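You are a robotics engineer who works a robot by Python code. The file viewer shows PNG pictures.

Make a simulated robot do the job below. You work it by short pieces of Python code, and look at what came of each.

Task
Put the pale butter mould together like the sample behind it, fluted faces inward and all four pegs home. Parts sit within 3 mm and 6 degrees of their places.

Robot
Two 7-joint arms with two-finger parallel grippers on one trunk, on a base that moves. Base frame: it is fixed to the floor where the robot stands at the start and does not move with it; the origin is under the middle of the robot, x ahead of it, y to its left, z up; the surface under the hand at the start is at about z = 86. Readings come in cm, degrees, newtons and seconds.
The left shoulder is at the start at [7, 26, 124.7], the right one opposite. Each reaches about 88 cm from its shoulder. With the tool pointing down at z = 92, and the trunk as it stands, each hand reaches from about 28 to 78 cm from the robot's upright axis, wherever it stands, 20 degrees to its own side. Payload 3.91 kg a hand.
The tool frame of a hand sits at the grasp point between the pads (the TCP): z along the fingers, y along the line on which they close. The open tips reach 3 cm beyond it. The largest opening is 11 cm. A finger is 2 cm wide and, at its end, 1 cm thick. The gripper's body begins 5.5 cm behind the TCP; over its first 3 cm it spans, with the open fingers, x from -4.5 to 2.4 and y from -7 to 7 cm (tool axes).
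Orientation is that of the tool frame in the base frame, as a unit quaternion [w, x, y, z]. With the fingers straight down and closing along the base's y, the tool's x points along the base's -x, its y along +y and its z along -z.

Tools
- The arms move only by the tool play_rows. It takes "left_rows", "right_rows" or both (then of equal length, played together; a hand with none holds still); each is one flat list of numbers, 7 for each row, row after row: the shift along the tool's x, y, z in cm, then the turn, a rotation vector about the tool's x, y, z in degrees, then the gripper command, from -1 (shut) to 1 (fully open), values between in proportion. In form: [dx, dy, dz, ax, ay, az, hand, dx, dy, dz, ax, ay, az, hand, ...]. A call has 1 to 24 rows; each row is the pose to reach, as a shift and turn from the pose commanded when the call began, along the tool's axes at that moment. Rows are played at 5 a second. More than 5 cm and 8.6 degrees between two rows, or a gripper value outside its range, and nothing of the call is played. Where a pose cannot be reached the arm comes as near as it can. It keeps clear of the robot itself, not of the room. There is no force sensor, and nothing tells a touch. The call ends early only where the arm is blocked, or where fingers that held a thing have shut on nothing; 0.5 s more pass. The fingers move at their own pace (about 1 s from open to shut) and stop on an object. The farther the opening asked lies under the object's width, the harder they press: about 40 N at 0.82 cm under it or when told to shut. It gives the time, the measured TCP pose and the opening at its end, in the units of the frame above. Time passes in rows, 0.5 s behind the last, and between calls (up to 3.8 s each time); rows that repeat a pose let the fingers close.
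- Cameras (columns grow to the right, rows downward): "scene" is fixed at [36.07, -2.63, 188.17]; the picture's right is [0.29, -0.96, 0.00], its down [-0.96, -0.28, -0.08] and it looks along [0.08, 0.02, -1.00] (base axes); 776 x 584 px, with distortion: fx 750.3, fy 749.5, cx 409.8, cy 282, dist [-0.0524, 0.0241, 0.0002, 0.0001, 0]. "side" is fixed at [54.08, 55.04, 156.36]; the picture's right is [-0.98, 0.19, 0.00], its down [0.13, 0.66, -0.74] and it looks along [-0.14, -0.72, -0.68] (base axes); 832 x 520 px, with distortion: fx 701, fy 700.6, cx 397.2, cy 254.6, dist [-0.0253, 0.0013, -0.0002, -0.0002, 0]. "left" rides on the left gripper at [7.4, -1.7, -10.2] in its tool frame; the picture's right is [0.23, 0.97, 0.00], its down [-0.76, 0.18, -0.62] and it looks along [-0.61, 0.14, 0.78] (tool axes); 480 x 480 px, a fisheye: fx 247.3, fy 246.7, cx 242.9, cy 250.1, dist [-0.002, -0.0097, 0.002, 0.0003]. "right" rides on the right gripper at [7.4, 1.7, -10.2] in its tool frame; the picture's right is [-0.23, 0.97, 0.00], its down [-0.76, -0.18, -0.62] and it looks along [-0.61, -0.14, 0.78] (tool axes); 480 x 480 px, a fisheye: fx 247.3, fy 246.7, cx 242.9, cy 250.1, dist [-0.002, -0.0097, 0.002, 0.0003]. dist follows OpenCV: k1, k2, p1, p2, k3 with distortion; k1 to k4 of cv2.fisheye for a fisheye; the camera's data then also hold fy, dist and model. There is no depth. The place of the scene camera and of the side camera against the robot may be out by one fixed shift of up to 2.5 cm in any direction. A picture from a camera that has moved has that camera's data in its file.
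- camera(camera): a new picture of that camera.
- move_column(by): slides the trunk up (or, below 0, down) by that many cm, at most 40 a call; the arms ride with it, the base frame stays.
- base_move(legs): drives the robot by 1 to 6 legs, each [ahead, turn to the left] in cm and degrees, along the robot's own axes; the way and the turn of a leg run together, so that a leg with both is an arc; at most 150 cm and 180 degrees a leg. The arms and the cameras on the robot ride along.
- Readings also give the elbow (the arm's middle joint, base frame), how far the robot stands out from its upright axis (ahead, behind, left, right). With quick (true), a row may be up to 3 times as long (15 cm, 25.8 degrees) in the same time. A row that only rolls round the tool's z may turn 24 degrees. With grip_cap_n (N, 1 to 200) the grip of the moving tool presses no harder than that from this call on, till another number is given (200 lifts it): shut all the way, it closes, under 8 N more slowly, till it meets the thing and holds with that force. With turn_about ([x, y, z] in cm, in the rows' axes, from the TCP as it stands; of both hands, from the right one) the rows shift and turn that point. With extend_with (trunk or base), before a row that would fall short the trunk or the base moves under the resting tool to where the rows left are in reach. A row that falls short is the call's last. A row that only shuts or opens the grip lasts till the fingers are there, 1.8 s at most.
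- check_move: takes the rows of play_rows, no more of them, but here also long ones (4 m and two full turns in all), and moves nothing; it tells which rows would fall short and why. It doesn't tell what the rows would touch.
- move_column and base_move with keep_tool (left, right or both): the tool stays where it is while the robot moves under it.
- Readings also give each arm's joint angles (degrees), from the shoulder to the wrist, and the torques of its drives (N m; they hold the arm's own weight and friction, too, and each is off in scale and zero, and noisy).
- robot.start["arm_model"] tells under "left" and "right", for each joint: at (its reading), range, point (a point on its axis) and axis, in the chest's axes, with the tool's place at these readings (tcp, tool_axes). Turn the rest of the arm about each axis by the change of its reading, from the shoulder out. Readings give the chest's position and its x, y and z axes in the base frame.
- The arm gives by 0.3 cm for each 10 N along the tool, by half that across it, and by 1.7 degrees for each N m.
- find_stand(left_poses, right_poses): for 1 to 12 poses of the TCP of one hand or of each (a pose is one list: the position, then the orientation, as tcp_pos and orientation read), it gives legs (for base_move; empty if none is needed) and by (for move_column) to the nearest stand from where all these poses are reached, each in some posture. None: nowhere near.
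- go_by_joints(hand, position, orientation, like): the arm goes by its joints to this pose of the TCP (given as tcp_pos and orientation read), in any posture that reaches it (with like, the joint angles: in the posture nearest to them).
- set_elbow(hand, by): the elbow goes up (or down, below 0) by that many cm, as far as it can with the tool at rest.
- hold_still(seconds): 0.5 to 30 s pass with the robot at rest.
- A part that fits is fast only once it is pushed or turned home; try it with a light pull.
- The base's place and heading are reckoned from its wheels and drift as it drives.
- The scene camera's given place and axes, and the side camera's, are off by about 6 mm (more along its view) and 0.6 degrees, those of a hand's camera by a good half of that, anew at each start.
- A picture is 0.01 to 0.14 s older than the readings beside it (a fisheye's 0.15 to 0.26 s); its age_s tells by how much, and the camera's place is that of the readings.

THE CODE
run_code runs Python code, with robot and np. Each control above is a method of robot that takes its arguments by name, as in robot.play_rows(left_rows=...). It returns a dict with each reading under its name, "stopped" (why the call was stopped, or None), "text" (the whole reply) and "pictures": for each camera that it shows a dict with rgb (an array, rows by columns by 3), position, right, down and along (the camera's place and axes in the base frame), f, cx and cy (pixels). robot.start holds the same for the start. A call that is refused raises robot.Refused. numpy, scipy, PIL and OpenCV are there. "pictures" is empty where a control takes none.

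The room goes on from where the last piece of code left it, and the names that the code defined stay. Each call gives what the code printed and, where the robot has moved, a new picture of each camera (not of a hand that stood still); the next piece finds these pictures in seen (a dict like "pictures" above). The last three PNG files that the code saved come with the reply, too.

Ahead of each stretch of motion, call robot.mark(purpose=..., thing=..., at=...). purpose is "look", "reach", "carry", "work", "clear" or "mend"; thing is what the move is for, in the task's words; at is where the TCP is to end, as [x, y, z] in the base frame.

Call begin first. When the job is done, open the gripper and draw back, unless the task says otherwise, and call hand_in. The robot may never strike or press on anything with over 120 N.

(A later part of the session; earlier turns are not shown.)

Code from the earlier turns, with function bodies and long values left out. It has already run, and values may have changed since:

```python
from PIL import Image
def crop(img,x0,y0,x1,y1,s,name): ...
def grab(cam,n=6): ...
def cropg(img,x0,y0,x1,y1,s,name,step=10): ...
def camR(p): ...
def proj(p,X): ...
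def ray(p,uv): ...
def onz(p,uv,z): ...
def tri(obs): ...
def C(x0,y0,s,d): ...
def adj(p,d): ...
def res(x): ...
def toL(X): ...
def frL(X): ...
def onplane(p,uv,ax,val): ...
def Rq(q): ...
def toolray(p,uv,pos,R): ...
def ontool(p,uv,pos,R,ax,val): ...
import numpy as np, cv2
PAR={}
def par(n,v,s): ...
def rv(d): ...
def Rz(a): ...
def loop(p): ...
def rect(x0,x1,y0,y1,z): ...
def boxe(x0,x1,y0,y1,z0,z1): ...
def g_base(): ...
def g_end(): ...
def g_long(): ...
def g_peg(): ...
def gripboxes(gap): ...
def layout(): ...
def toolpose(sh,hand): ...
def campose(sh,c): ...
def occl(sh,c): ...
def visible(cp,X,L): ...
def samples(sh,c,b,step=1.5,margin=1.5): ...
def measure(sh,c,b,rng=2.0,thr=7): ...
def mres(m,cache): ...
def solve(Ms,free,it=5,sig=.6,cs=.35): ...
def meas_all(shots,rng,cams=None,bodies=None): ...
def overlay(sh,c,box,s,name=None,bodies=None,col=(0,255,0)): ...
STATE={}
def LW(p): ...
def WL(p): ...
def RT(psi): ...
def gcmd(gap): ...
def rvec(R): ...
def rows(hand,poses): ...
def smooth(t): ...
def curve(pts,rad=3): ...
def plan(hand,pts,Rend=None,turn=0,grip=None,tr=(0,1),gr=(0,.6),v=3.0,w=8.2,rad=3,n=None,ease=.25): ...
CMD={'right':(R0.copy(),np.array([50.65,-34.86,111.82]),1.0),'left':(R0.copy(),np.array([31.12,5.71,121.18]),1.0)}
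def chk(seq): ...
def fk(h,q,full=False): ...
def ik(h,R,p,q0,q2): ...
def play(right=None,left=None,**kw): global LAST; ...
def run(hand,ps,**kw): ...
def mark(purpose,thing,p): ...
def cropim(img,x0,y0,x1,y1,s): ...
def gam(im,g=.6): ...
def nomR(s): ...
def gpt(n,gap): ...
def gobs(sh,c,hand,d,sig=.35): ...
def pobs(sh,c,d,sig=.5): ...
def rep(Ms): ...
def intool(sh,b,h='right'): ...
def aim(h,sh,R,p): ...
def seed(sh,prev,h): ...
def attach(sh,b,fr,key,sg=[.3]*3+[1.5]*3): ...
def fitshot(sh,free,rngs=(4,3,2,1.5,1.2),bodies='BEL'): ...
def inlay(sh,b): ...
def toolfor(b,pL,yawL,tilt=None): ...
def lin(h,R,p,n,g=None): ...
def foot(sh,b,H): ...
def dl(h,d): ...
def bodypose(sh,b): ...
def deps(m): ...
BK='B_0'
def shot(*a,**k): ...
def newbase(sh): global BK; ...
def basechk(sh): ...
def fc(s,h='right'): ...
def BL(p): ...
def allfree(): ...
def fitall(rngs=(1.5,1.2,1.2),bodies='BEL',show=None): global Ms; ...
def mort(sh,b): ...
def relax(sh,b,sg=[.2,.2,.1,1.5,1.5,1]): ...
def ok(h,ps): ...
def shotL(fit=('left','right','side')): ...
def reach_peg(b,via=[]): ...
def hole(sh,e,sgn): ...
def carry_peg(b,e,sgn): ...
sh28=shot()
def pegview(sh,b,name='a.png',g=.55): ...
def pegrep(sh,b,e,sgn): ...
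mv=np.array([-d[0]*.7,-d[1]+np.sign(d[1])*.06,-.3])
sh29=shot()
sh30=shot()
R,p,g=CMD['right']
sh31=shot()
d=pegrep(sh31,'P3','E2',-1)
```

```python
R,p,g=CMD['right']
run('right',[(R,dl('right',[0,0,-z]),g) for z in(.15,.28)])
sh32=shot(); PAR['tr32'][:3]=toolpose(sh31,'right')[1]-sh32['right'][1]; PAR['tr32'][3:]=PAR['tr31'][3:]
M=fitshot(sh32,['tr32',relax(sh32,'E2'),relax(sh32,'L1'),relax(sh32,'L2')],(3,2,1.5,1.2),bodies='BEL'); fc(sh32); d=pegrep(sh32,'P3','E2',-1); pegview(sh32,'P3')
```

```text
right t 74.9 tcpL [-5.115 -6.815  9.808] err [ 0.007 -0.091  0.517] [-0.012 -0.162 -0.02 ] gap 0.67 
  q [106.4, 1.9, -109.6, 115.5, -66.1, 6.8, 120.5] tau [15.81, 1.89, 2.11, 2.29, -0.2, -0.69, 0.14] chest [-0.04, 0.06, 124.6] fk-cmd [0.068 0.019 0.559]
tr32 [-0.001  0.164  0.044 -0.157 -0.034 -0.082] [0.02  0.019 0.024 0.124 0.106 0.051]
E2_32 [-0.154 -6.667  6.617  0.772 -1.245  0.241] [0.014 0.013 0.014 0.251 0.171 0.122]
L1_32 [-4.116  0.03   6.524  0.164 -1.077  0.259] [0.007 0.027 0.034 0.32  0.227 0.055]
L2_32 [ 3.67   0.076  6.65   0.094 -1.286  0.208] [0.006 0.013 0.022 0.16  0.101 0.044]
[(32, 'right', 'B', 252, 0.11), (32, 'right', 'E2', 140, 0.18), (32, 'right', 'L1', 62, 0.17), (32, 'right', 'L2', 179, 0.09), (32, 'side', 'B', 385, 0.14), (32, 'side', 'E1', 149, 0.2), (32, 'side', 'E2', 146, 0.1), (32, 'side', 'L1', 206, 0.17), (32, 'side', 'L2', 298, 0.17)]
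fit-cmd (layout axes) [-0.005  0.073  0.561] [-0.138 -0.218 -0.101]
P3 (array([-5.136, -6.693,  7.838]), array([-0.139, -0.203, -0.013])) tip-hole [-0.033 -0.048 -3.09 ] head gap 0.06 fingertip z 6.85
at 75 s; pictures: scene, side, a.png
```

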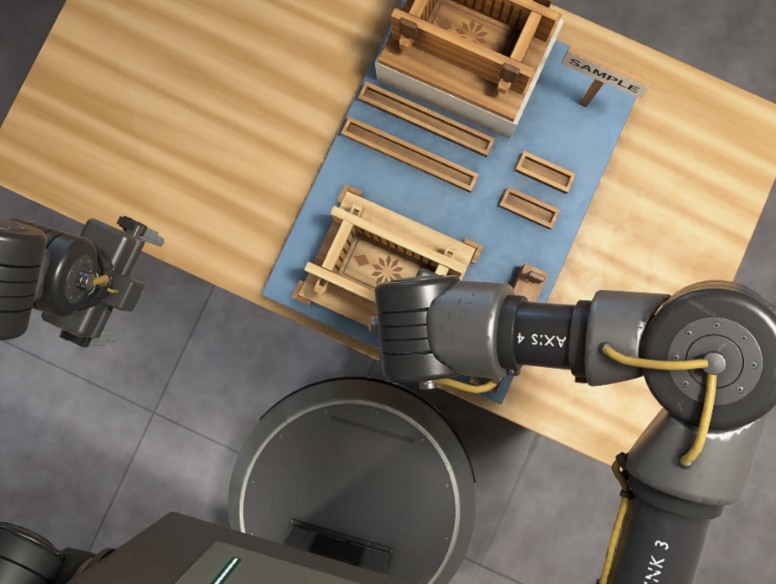

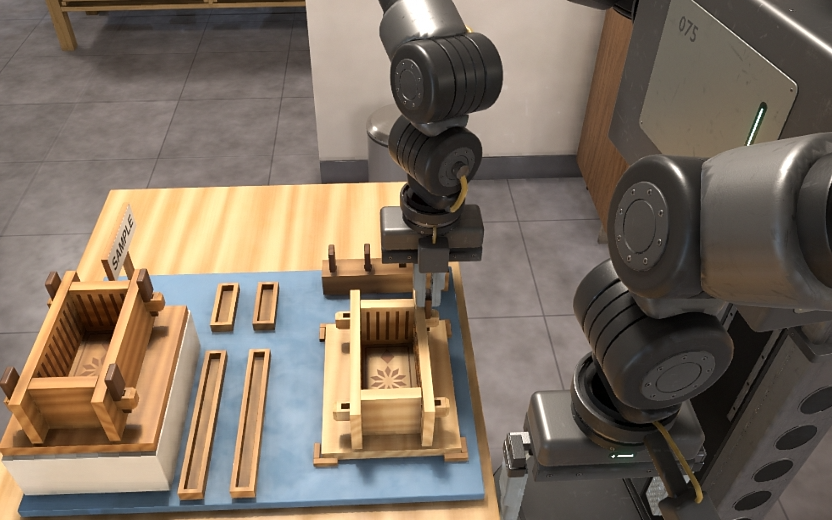

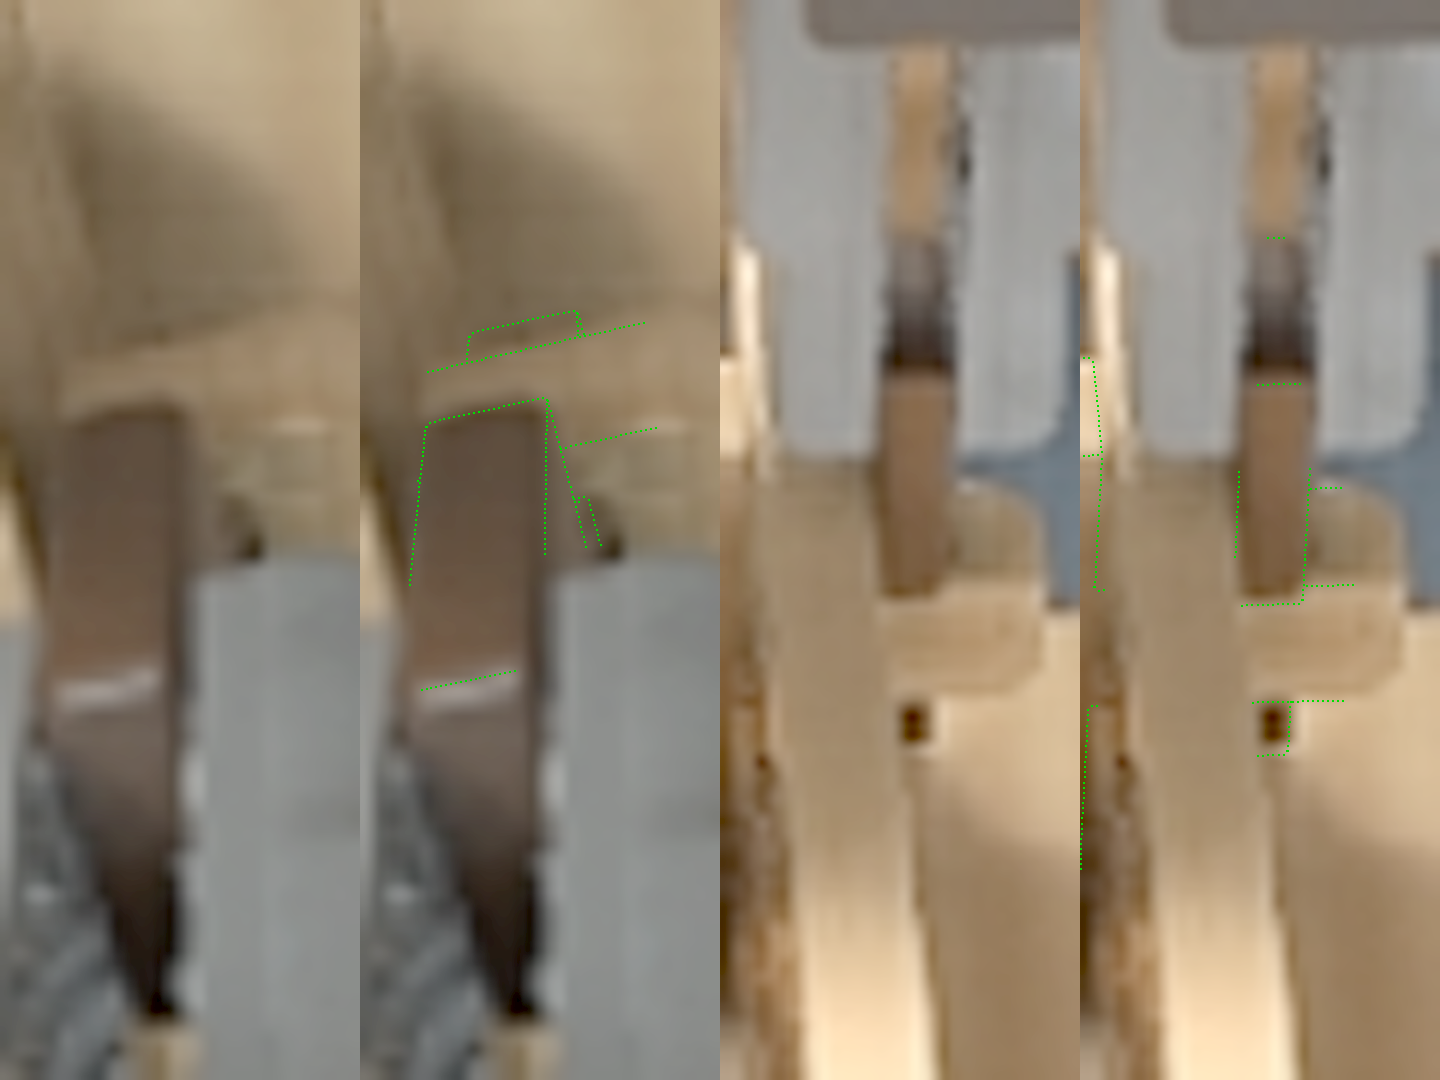

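```python
R,p,g=CMD['right']
run('right',[(R,dl('right',[0,0,z]),g) for z in(.3,.5,.65)])
sh33=shot(); PAR['tr33'][:3]=toolpose(sh31,'right')[1]+[0,0,.2]-sh33['right'][1]; PAR['tr33'][3:]=PAR['tr31'][3:]
M=fitshot(sh33,['tr33',relax(sh33,'E2'),relax(sh33,'E1'),relax(sh33,'L1'),relax(sh33,'L2')],(3,2,1.5,1.2),bodies='BEL'); fc(sh33); d=pegrep(sh33,'P3','E2',-1); pegview(sh33,'P3')
```

```text
right t 75.7 tcpL [-5.216 -6.678  9.908] err [-0.073  0.059 -0.033] [-0.012 -0.162 -0.02 ] gap 0.67 
  q [106.6, 2.1, -109.4, 115.7, -66.2, 7.0, 120.6] tau [19.4, 2.24, 4.52, 2.41, -0.09, -0.05, 0.1] chest [-0.04, 0.03, 124.63] fk-cmd [ 0.063 -0.058  0.115]
tr33 [ 0.108 -0.056 -0.045 -0.166 -0.145 -0.077] [0.02  0.019 0.024 0.121 0.108 0.052]
E2_33 [-0.186 -6.7    6.561  0.57  -0.407  0.738] [0.015 0.012 0.014 0.234 0.177 0.115]
E1_33 [-0.19   6.659  6.529  0.247  0.078  0.191] [0.02  0.066 0.089 0.378 0.363 0.291]
L1_33 [-4.005  0.057  6.497  0.512 -0.336  0.194] [0.007 0.027 0.034 0.319 0.228 0.056]
L2_33 [ 3.801  0.036  6.632  0.336 -1.543  0.119] [0.006 0.012 0.021 0.148 0.109 0.048]
[(33, 'right', 'B', 250, 0.14), (33, 'right', 'E2', 145, 0.13), (33, 'right', 'L1', 58, 0.17), (33, 'right', 'L2', 181, 0.12), (33, 'side', 'B', 415, 0.14), (33, 'side', 'E1', 154, 0.19), (33, 'side', 'E2', 127, 0.13), (33, 'side', 'L1', 195, 0.19), (33, 'side', 'L2', 301, 0.17)]
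fit-cmd (layout axes) [ 0.035  0.008 -0.077] [-0.131 -0.329 -0.096]
P3 (array([-5.093, -6.758,  7.85 ]), array([-0.131, -0.314, -0.008])) tip-hole [ 0.084 -0.028 -3.095] head gap 0.055 fingertip z 6.86
at 76 s; pictures: scene, side, a.png
```

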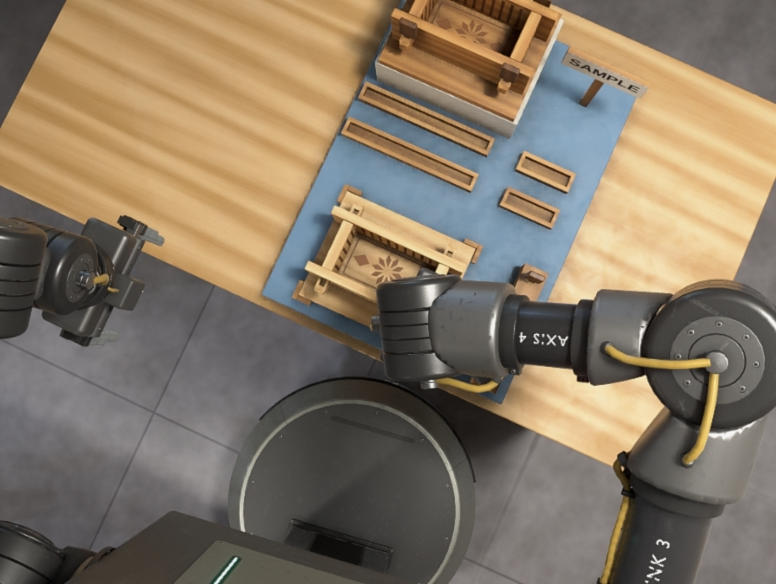

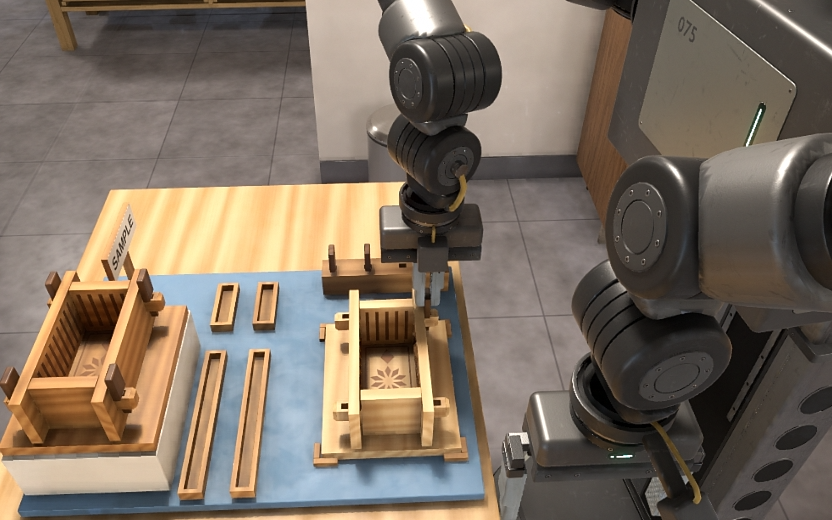

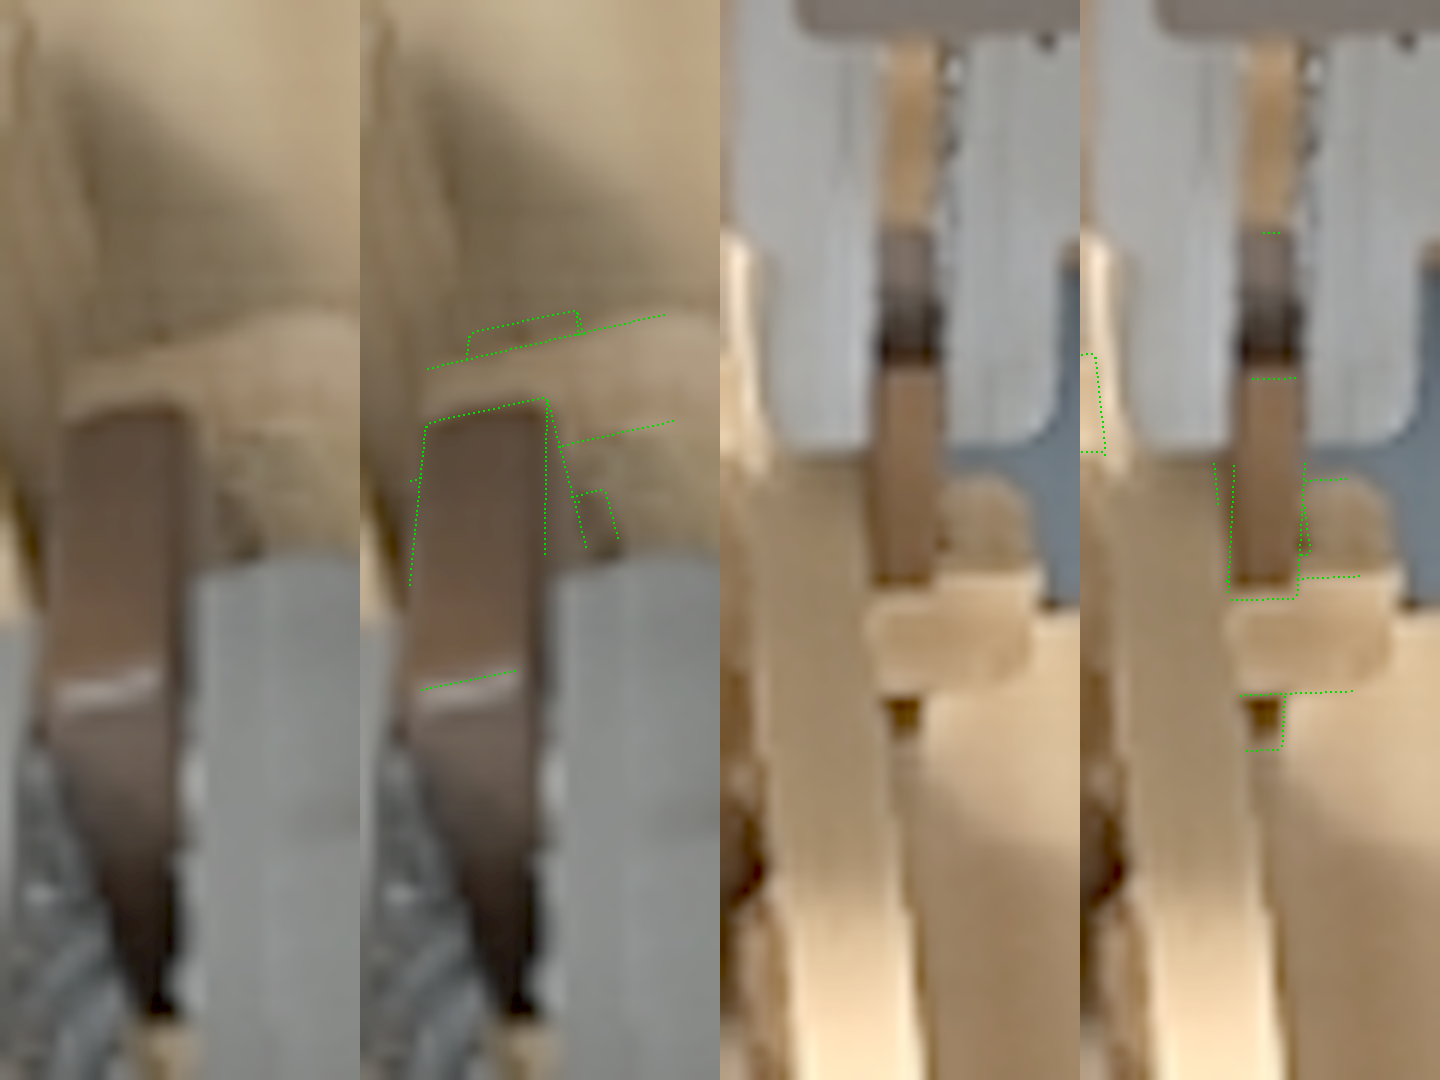

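```python
sh33['use']=['right','side','scene']; sh33['skip']=[('scene','E2'),('scene','P3')]
M=fitshot(sh33,['tr33','E2_33','E1_33','L1_33','L2_33',newbase(sh33)],(2,1.5,1.2),bodies='BEL'); fc(sh33); d=pegrep(sh33,'P3','E2',-1); mort(sh33,'L2'); mort(sh33,'L1')
Image.fromarray(np.hstack([overlay(s,'side',(310,280,470,465),4,None,[]) for s in(sh31,sh33)])).save('a.png')
Image.fromarray(np.hstack([overlay(s,'right',(95,120,285,310),4,None,[]) for s in(sh31,sh33)])).save('b.png')
overlay(sh33,'side',(310,280,470,465),7,'c.png');
```

```text
tr33 [ 0.106 -0.064 -0.049 -0.149 -0.14  -0.081] [0.02  0.019 0.025 0.119 0.111 0.06 ]
E2_33 [-0.187 -6.707  6.555  0.579 -0.399  0.734] [0.015 0.013 0.014 0.234 0.177 0.118]
E1_33 [-0.189  6.656  6.524  0.249  0.127  0.138] [0.015 0.008 0.014 0.287 0.195 0.119]
L1_33 [-4.008  0.038  6.496  0.381 -0.263  0.16 ] [0.007 0.022 0.034 0.281 0.203 0.054]
L2_33 [ 3.802  0.029  6.625  0.355 -1.522  0.123] [0.006 0.013 0.021 0.151 0.109 0.044]
B_s33 [-0.074 -0.012  0.1  ] [0.005 0.006 0.044]
[(33, 'right', 'B', 250, 0.13), (33, 'right', 'E2', 145, 0.13), (33, 'right', 'L1', 60, 0.14), (33, 'right', 'L2', 177, 0.11), (33, 'side', 'B', 414, 0.14), (33, 'side', 'E1', 154, 0.2), (33, 'side', 'E2', 132, 0.14), (33, 'side', 'L1', 194, 0.18), (33, 'side', 'L2', 299, 0.18), (33, 'scene', 'B', 128, 0.11), (33, 'scene', 'E1', 111, 0.1), (33, 'scene', 'L1', 59, 0.17), (33, 'scene', 'L2', 65, 0.18)]
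fit-cmd (layout axes) [ 0.034 -0.    -0.082] [-0.115 -0.322 -0.101]
P3 (array([-5.094, -6.765,  7.845]), array([-0.115, -0.306, -0.013])) tip-hole [ 0.083 -0.028 -3.093] head gap 0.057 fingertip z 6.86
E1 mortise [3.862 6.736 3.82 ] tenon [5.804 6.683 3.66 ] diff [-1.942  0.053  0.16 ] bottom z 0.101 gap to shoulder 0.229
E2 mortise [ 3.892 -6.642  3.738] tenon [ 5.832 -6.602  3.746] diff [-1.94  -0.041 -0.009] bottom z -0.012 gap to shoulder 0.231
E2 mortise [-3.976 -6.632  3.604] tenon [-6.167 -6.755  3.662] diff [ 2.191  0.123 -0.058] bottom z -0.149 gap to shoulder -0.02
E1 mortise [-4.013  6.746  3.692] tenon [-6.196  6.654  3.687] diff [2.182 0.092 0.006] bottom z -0.027 gap to shoulder -0.012
at 76 s; pictures: a.png, b.png, c.png
```

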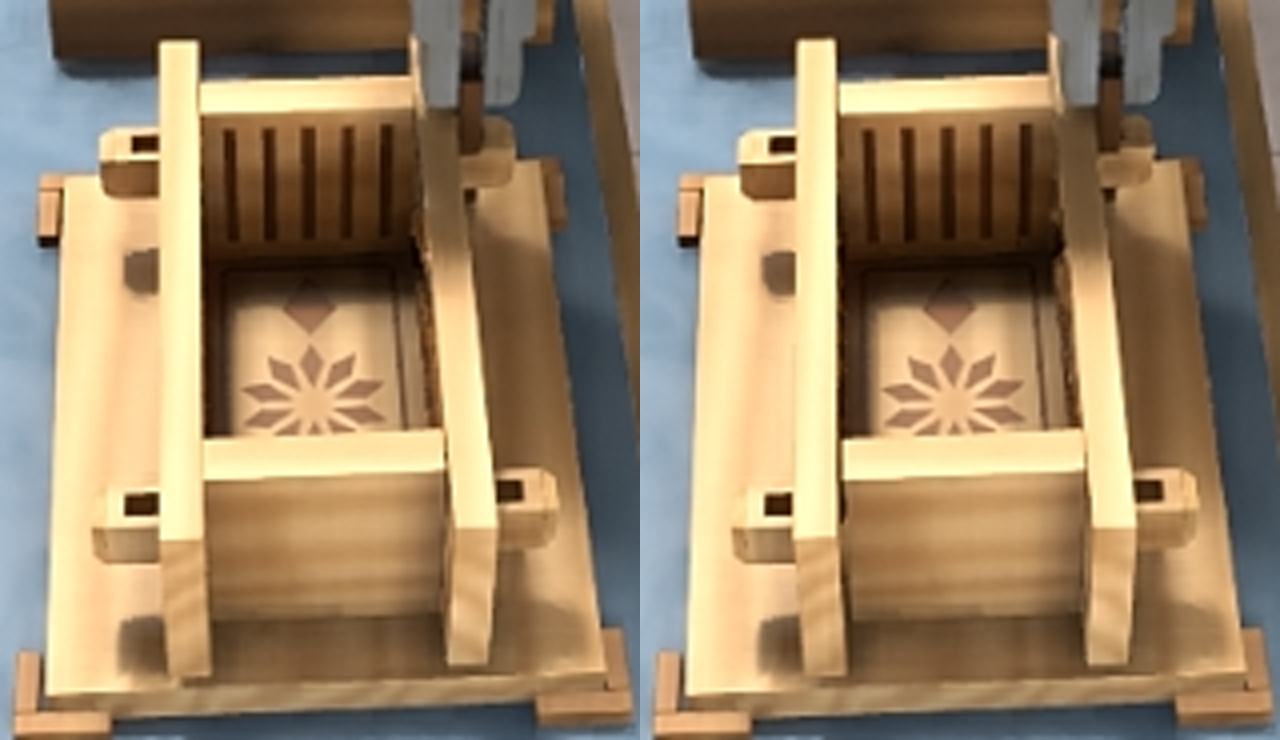

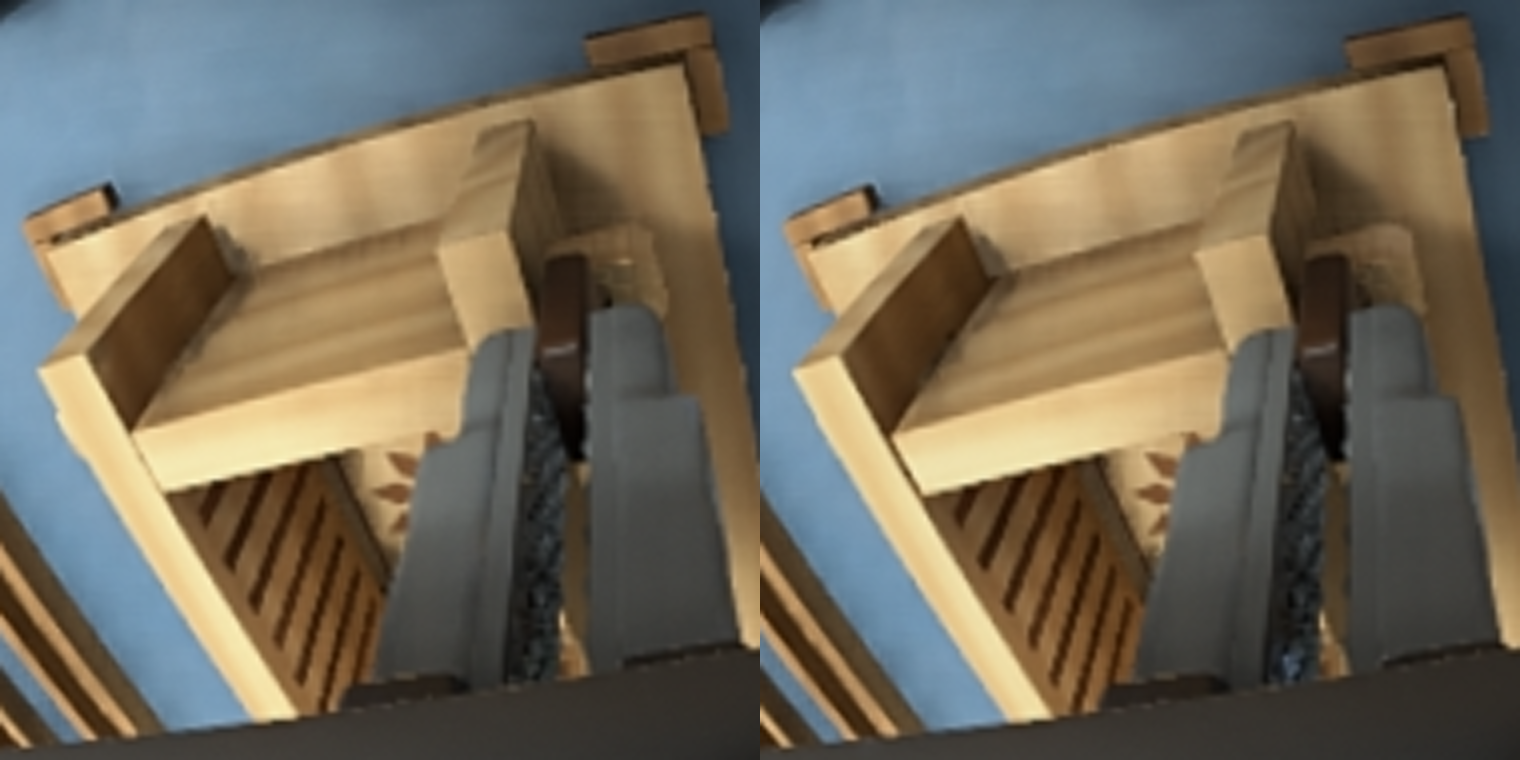

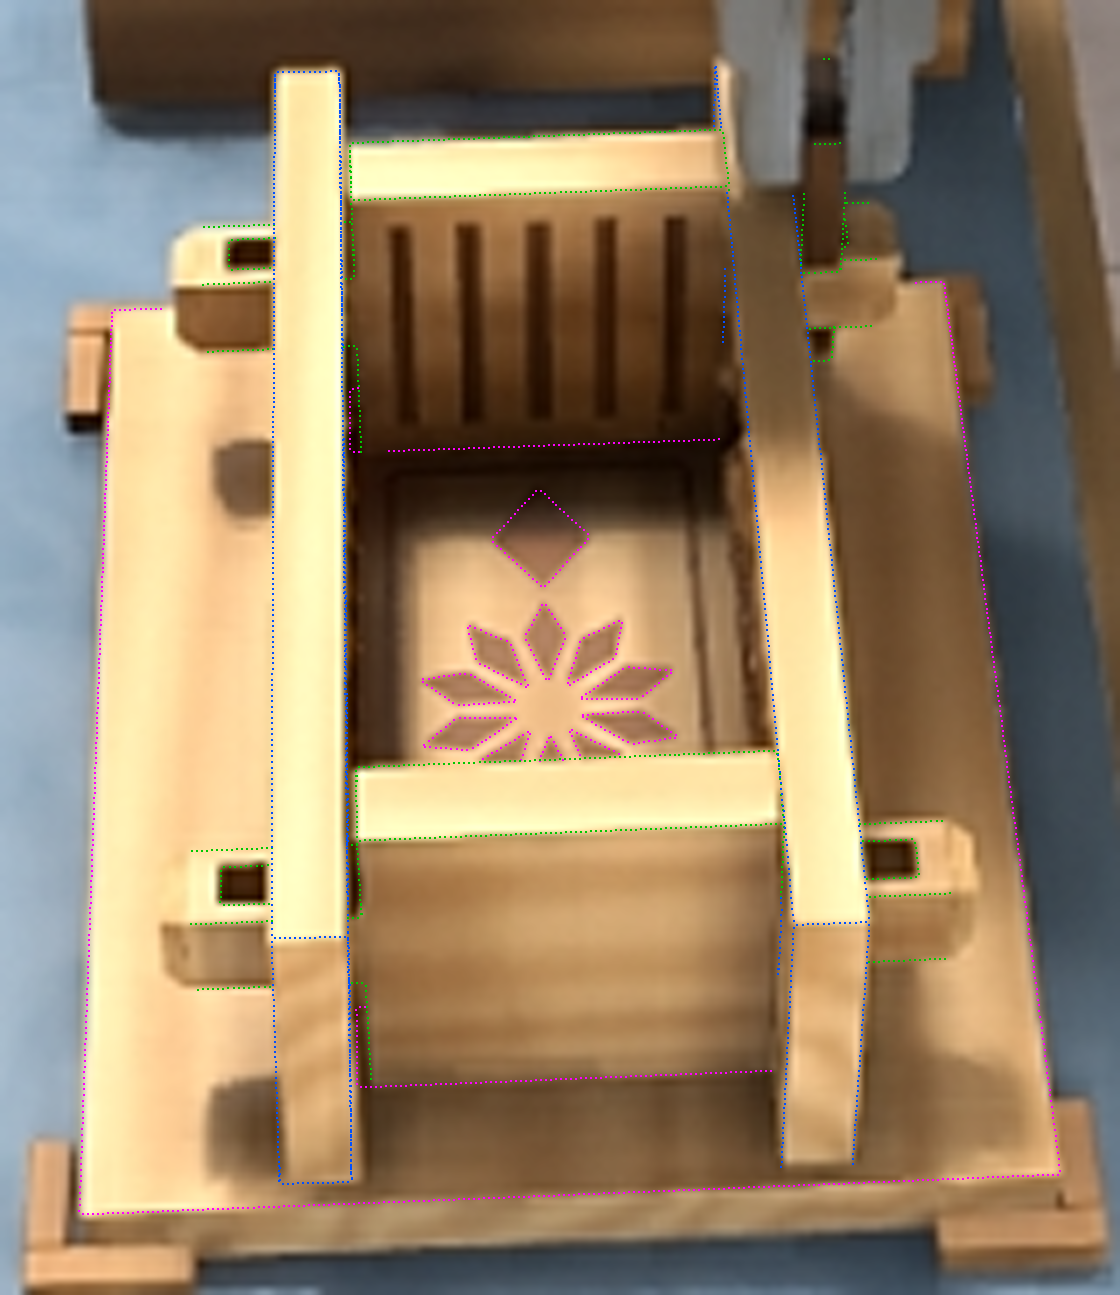

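```python
R,p,g=CMD['right']
run('right',[(R,dl('right',[0,0,z]),g) for z in(.15,.28)])
sh34=shot(); PAR['tr34'][:3]=toolpose(sh33,'right')[1]+[0,0,.28]-sh34['right'][1]; PAR['tr34'][3:]=PAR['tr33'][3:]
M=fitshot(sh34,['tr34',relax(sh34,'E2'),relax(sh34,'E1'),relax(sh34,'L1'),relax(sh34,'L2')],(3,2,1.5,1.2),bodies='BEL'); fc(sh34); d=pegrep(sh34,'P3','E2',-1); pegview(sh34,'P3')
Image.fromarray(np.hstack([overlay(s,'side',(390,280,460,360),7,None,[]) for s in(sh31,sh33,sh34)])).save('b.png')
```

```text
right t 76.5 tcpL [-5.148 -6.729 10.308] err [-0.013 -0.001  0.087] [-0.087 -0.075 -0.02 ] gap 0.67 
  q [106.9, 2.0, -109.1, 115.8, -66.4, 7.4, 120.8] tau [20.43, 3.15, 4.5, 2.45, 0.0, -0.17, 0.14] chest [-0.03, 0.03, 124.64] fk-cmd [-0.014  0.006  0.112]
tr34 [ 0.025  0.004 -0.187 -0.146 -0.045 -0.129] [0.021 0.019 0.025 0.12  0.109 0.051]
E2_34 [-0.168 -6.687  6.555  0.226 -0.256  0.957] [0.016 0.013 0.014 0.246 0.177 0.121]
E1_34 [-0.196  6.655  6.523  0.107 -2.023  1.671] [0.018 0.065 0.088 0.376 0.353 0.282]
L1_34 [-4.003  0.055  6.489  0.553 -0.335  0.226] [0.007 0.027 0.035 0.323 0.23  0.057]
L2_34 [ 3.8    0.03   6.608  0.333 -1.554  0.103] [0.006 0.012 0.021 0.149 0.125 0.049]
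[(34, 'right', 'B', 250, 0.13), (34, 'right', 'E2', 140, 0.13), (34, 'right', 'L1', 59, 0.16), (34, 'right', 'L2', 171, 0.1), (34, 'side', 'B', 413, 0.14), (34, 'side', 'E1', 174, 0.23), (34, 'side', 'E2', 126, 0.17), (34, 'side', 'L1', 202, 0.21), (34, 'side', 'L2', 283, 0.18)]
fit-cmd (layout axes) [ 0.011  0.005 -0.1  ] [-0.213 -0.152 -0.149]
P3 (array([-5.123, -6.764,  8.107]), array([-0.213, -0.137, -0.061])) tip-hole [ 0.021 -0.025 -2.845] head gap 0.305 fingertip z 7.12
at 77 s; pictures: scene, side, a.png, b.png
```

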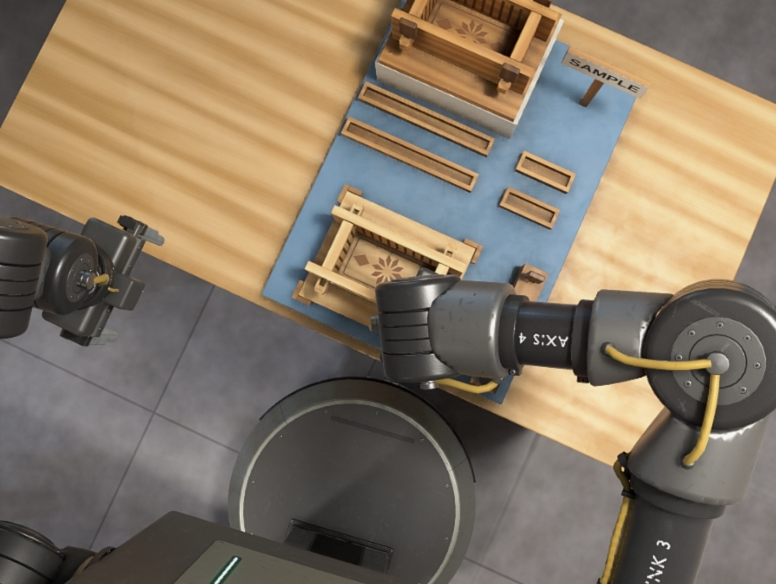

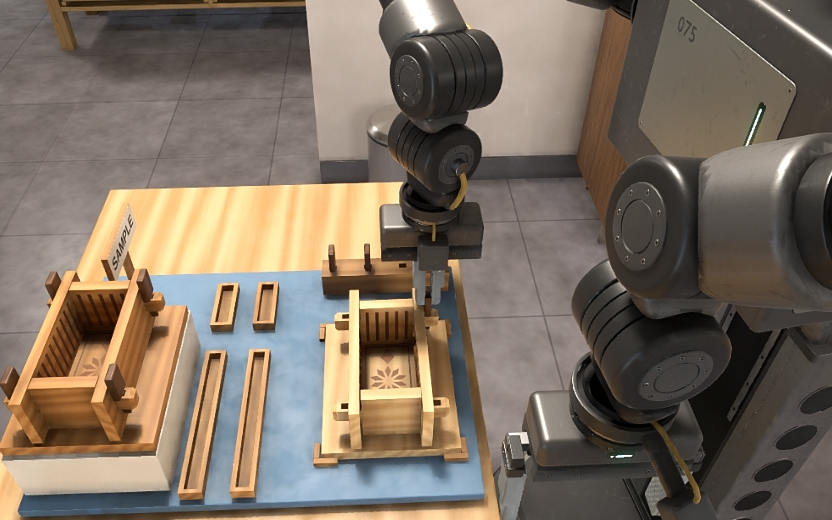

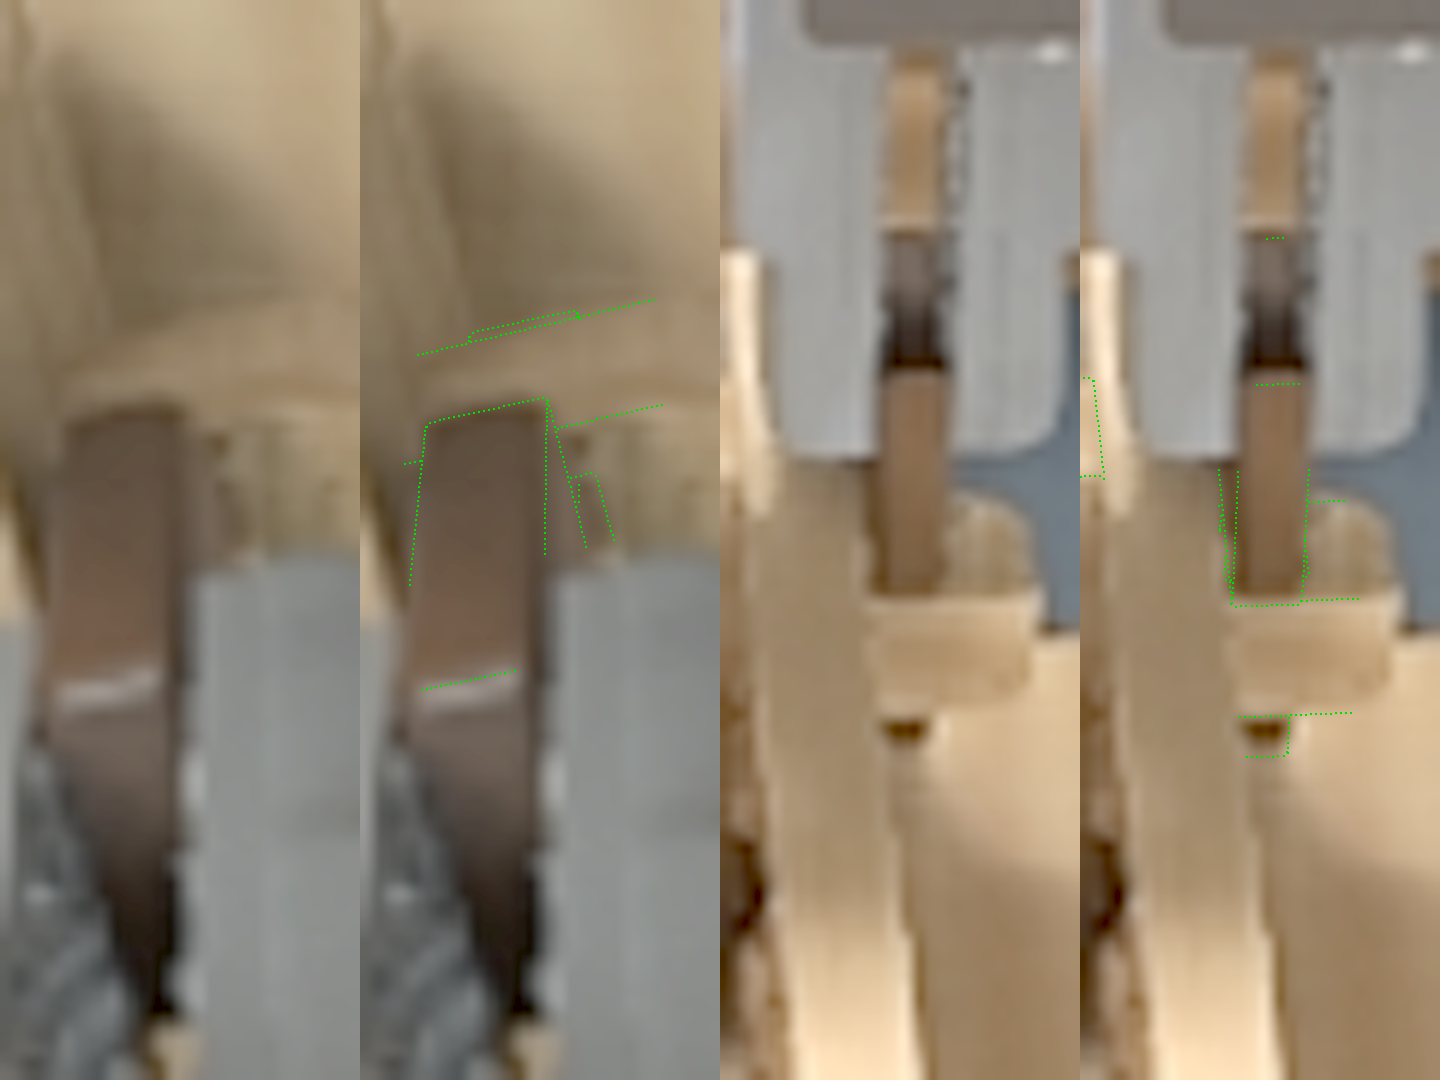

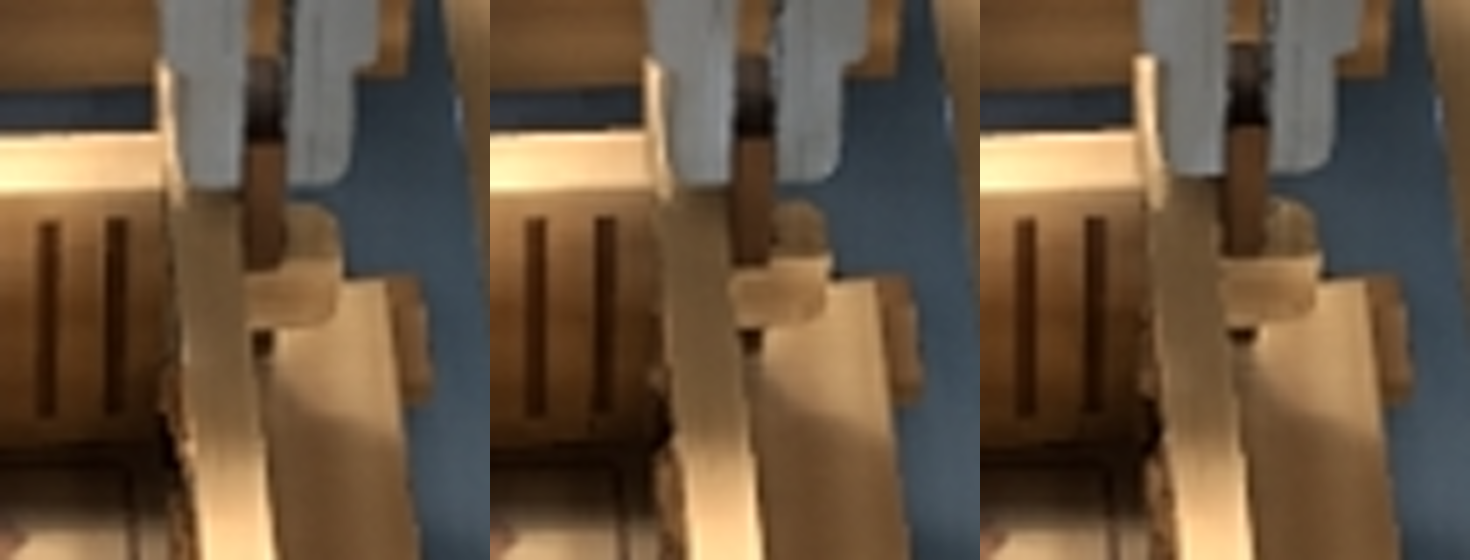

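```python
PAR['E1_34'][:]=PAR['E1_33']
R,p,g=CMD['right']; pz=dl('right',[0,0,-.56])
run('right',[(R,dl('right',[0,0,-z]),g) for z in(.25,.45,.56)])
mark('clear','first peg',pz+[0,0,2.3]); run('right',[(R,pz,gcmd(2.4))])
c=WL(pz); t=np.array([PAR[BK][0]-.04,-.05,10.4])
ps=plan('right',[LW([c[0],c[1],12.6]),LW([t[0],t[1],12.4]),LW(t)],grip=1.,gr=(.1,.5),rad=1.5,v=2.2)
print([np.round(WL(x[1]),1) for x in ps])
mark('mend','long sides, squeeze them back against the ends',LW([t[0],t[1],5.3])); run('right',ps)
sh35=shot(); attach(sh31,'P3','L','P3_a'); sh35['state']['P3']=STATE['P3']; sh31['state']['P3']=sh30['state']['P3']
M=fitshot(sh35,['tr35'],(4,3,2),bodies='BEL')
M=fitshot(sh35,['tr35',relax(sh35,'E2'),relax(sh35,'E1',[.1,.05,.03,.4,.4,.4]),relax(sh35,'L1'),relax(sh35,'L2'),'P3_a'],(2,1.5,1.2),bodies=['B','E','L','P3']); fc(sh35); mort(sh35,'L2'); mort(sh35,'L1'); pegrep(sh35,'P3','E2',-1)
overlay(sh35,'right',(80,20,420,320),4,'a.png');
```

```text
right t 77.4 tcpL [-5.029 -6.58   9.958] err [0.127 0.129 0.297] [-0.248 -0.063 -0.095] gap 0.67 
  q [106.4, 1.7, -109.3, 115.6, -66.4, 6.8, 120.9] tau [18.03, 1.74, 3.71, 2.46, 0.17, -0.15, 0.08] chest [-0.09, 0.02, 124.66] fk-cmd [-0.042  0.135  0.281]
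right t 77.9 tcpL [-5.243 -6.631  9.788] err [-0.093  0.109  0.127] [ 0.162 -0.012 -0.181] gap 2.38 
  q [106.2, 2.0, -109.4, 115.8, -66.1, 6.5, 120.7] tau [20.21, 3.13, 4.42, 2.52, 0.1, -0.35, 0.1] chest [-0.04, 0.01, 124.64] fk-cmd [-0.076  0.07   0.143]
[array([-5.1, -6.7, 10.2]), array([-5.1, -6.7, 11.7]), array([-4.1, -5.3, 12.6]), array([-2.9, -3.7, 12.5]), array([-1.6, -2.1, 12.5]), array([-0.4, -0.5, 12.2]), array([-0.1, -0. , 10.9]), array([-0.1, -0. , 10.4])]
right t 80.0 tcpL [ 0.048 -0.063 10.388] err [ 0.158 -0.036 -0.012] [ 0.248  0.063 -0.02 ] gap 11.01 
  q [106.4, -5.9, -111.2, 94.4, -65.8, 14.6, 108.7] tau [21.63, 3.94, 4.9, 1.82, -0.01, -0.3, 0.14] chest [0.11, 0.02, 124.73] fk-cmd [ 0.191 -0.06   0.033]
tr35 [ 0.019  0.033 -0.098 -0.36   0.081 -0.044] [0.004 0.005 0.006 0.034 0.032 0.022]
[(35, 'right', 'B', 572, 0.22), (35, 'right', 'E1', 102, 0.36), (35, 'right', 'E2', 198, 0.28), (35, 'right', 'L1', 278, 0.31), (35, 'right', 'L2', 323, 0.29), (35, 'side', 'B', 400, 0.15), (35, 'side', 'E1', 154, 0.25), (35, 'side', 'E2', 54, 0.33), (35, 'side', 'L1', 195, 0.18), (35, 'side', 'L2', 252, 0.17)]
tr35 [ 0.01   0.006 -0.059 -0.287  0.076 -0.037] [0.01  0.016 0.01  0.087 0.056 0.036]
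E2_35 [-0.171 -6.712  6.577  0.521 -0.096  0.528] [0.012 0.012 0.023 0.289 0.217 0.094]
E1_35 [-0.183  6.664  6.54   0.278 -0.032  0.227] [0.013 0.009 0.01  0.243 0.123 0.106]
L1_35 [-4.014 -0.012  6.518 -0.086 -0.086  0.195] [0.008 0.017 0.048 0.257 0.205 0.053]
L2_35 [ 3.814  0.003  6.594  0.052 -1.371  0.188] [0.007 0.014 0.026 0.165 0.109 0.054]
P3_a [-5.094 -6.735  7.935 -0.944 -0.275 -0.628] [0.023 0.02  0.08  0.624 0.57  0.658]
[(35, 'right', 'B', 568, 0.18), (35, 'right', 'E1', 111, 0.28), (35, 'right', 'E2', 198, 0.16), (35, 'right', 'L1', 284, 0.21), (35, 'right', 'L2', 295, 0.18), (35, 'right', 'P3', 70, 0.29), (35, 'side', 'B', 400, 0.15), (35, 'side', 'E1', 159, 0.23), (35, 'side', 'E2', 65, 0.2), (35, 'side', 'L1', 184, 0.16), (35, 'side', 'L2', 243, 0.14), (35, 'side', 'P3', 22, 0.24)]
fit-cmd (layout axes) [ 0.171 -0.005 -0.071] [-0.058  0.133 -0.057]
E1 mortise [3.86  6.695 3.753] tenon [5.818 6.702 3.692] diff [-1.958 -0.007  0.061] bottom z 0.02 gap to shoulder 0.213
E2 mortise [ 3.904 -6.683  3.742] tenon [ 5.833 -6.631  3.736] diff [-1.929 -0.053  0.005] bottom z 0.004 gap to shoulder 0.242
E2 mortise [-3.987 -6.706  3.68 ] tenon [-6.166 -6.741  3.716] diff [ 2.179  0.035 -0.036] bottom z -0.052 gap to shoulder -0.009
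E1 mortise [-4.032  6.673  3.66 ] tenon [-6.182  6.654  3.686] diff [ 2.149  0.018 -0.026] bottom z -0.08 gap to shoulder 0.022
P3 (array([-5.094, -6.735,  7.935]), array([-0.944, -0.275, -0.628])) tip-hole [ 0.074 -0.101 -3.051] head gap 0.098 fingertip z 7.33
at 80 s; pictures: scene, right, side, a.png
```

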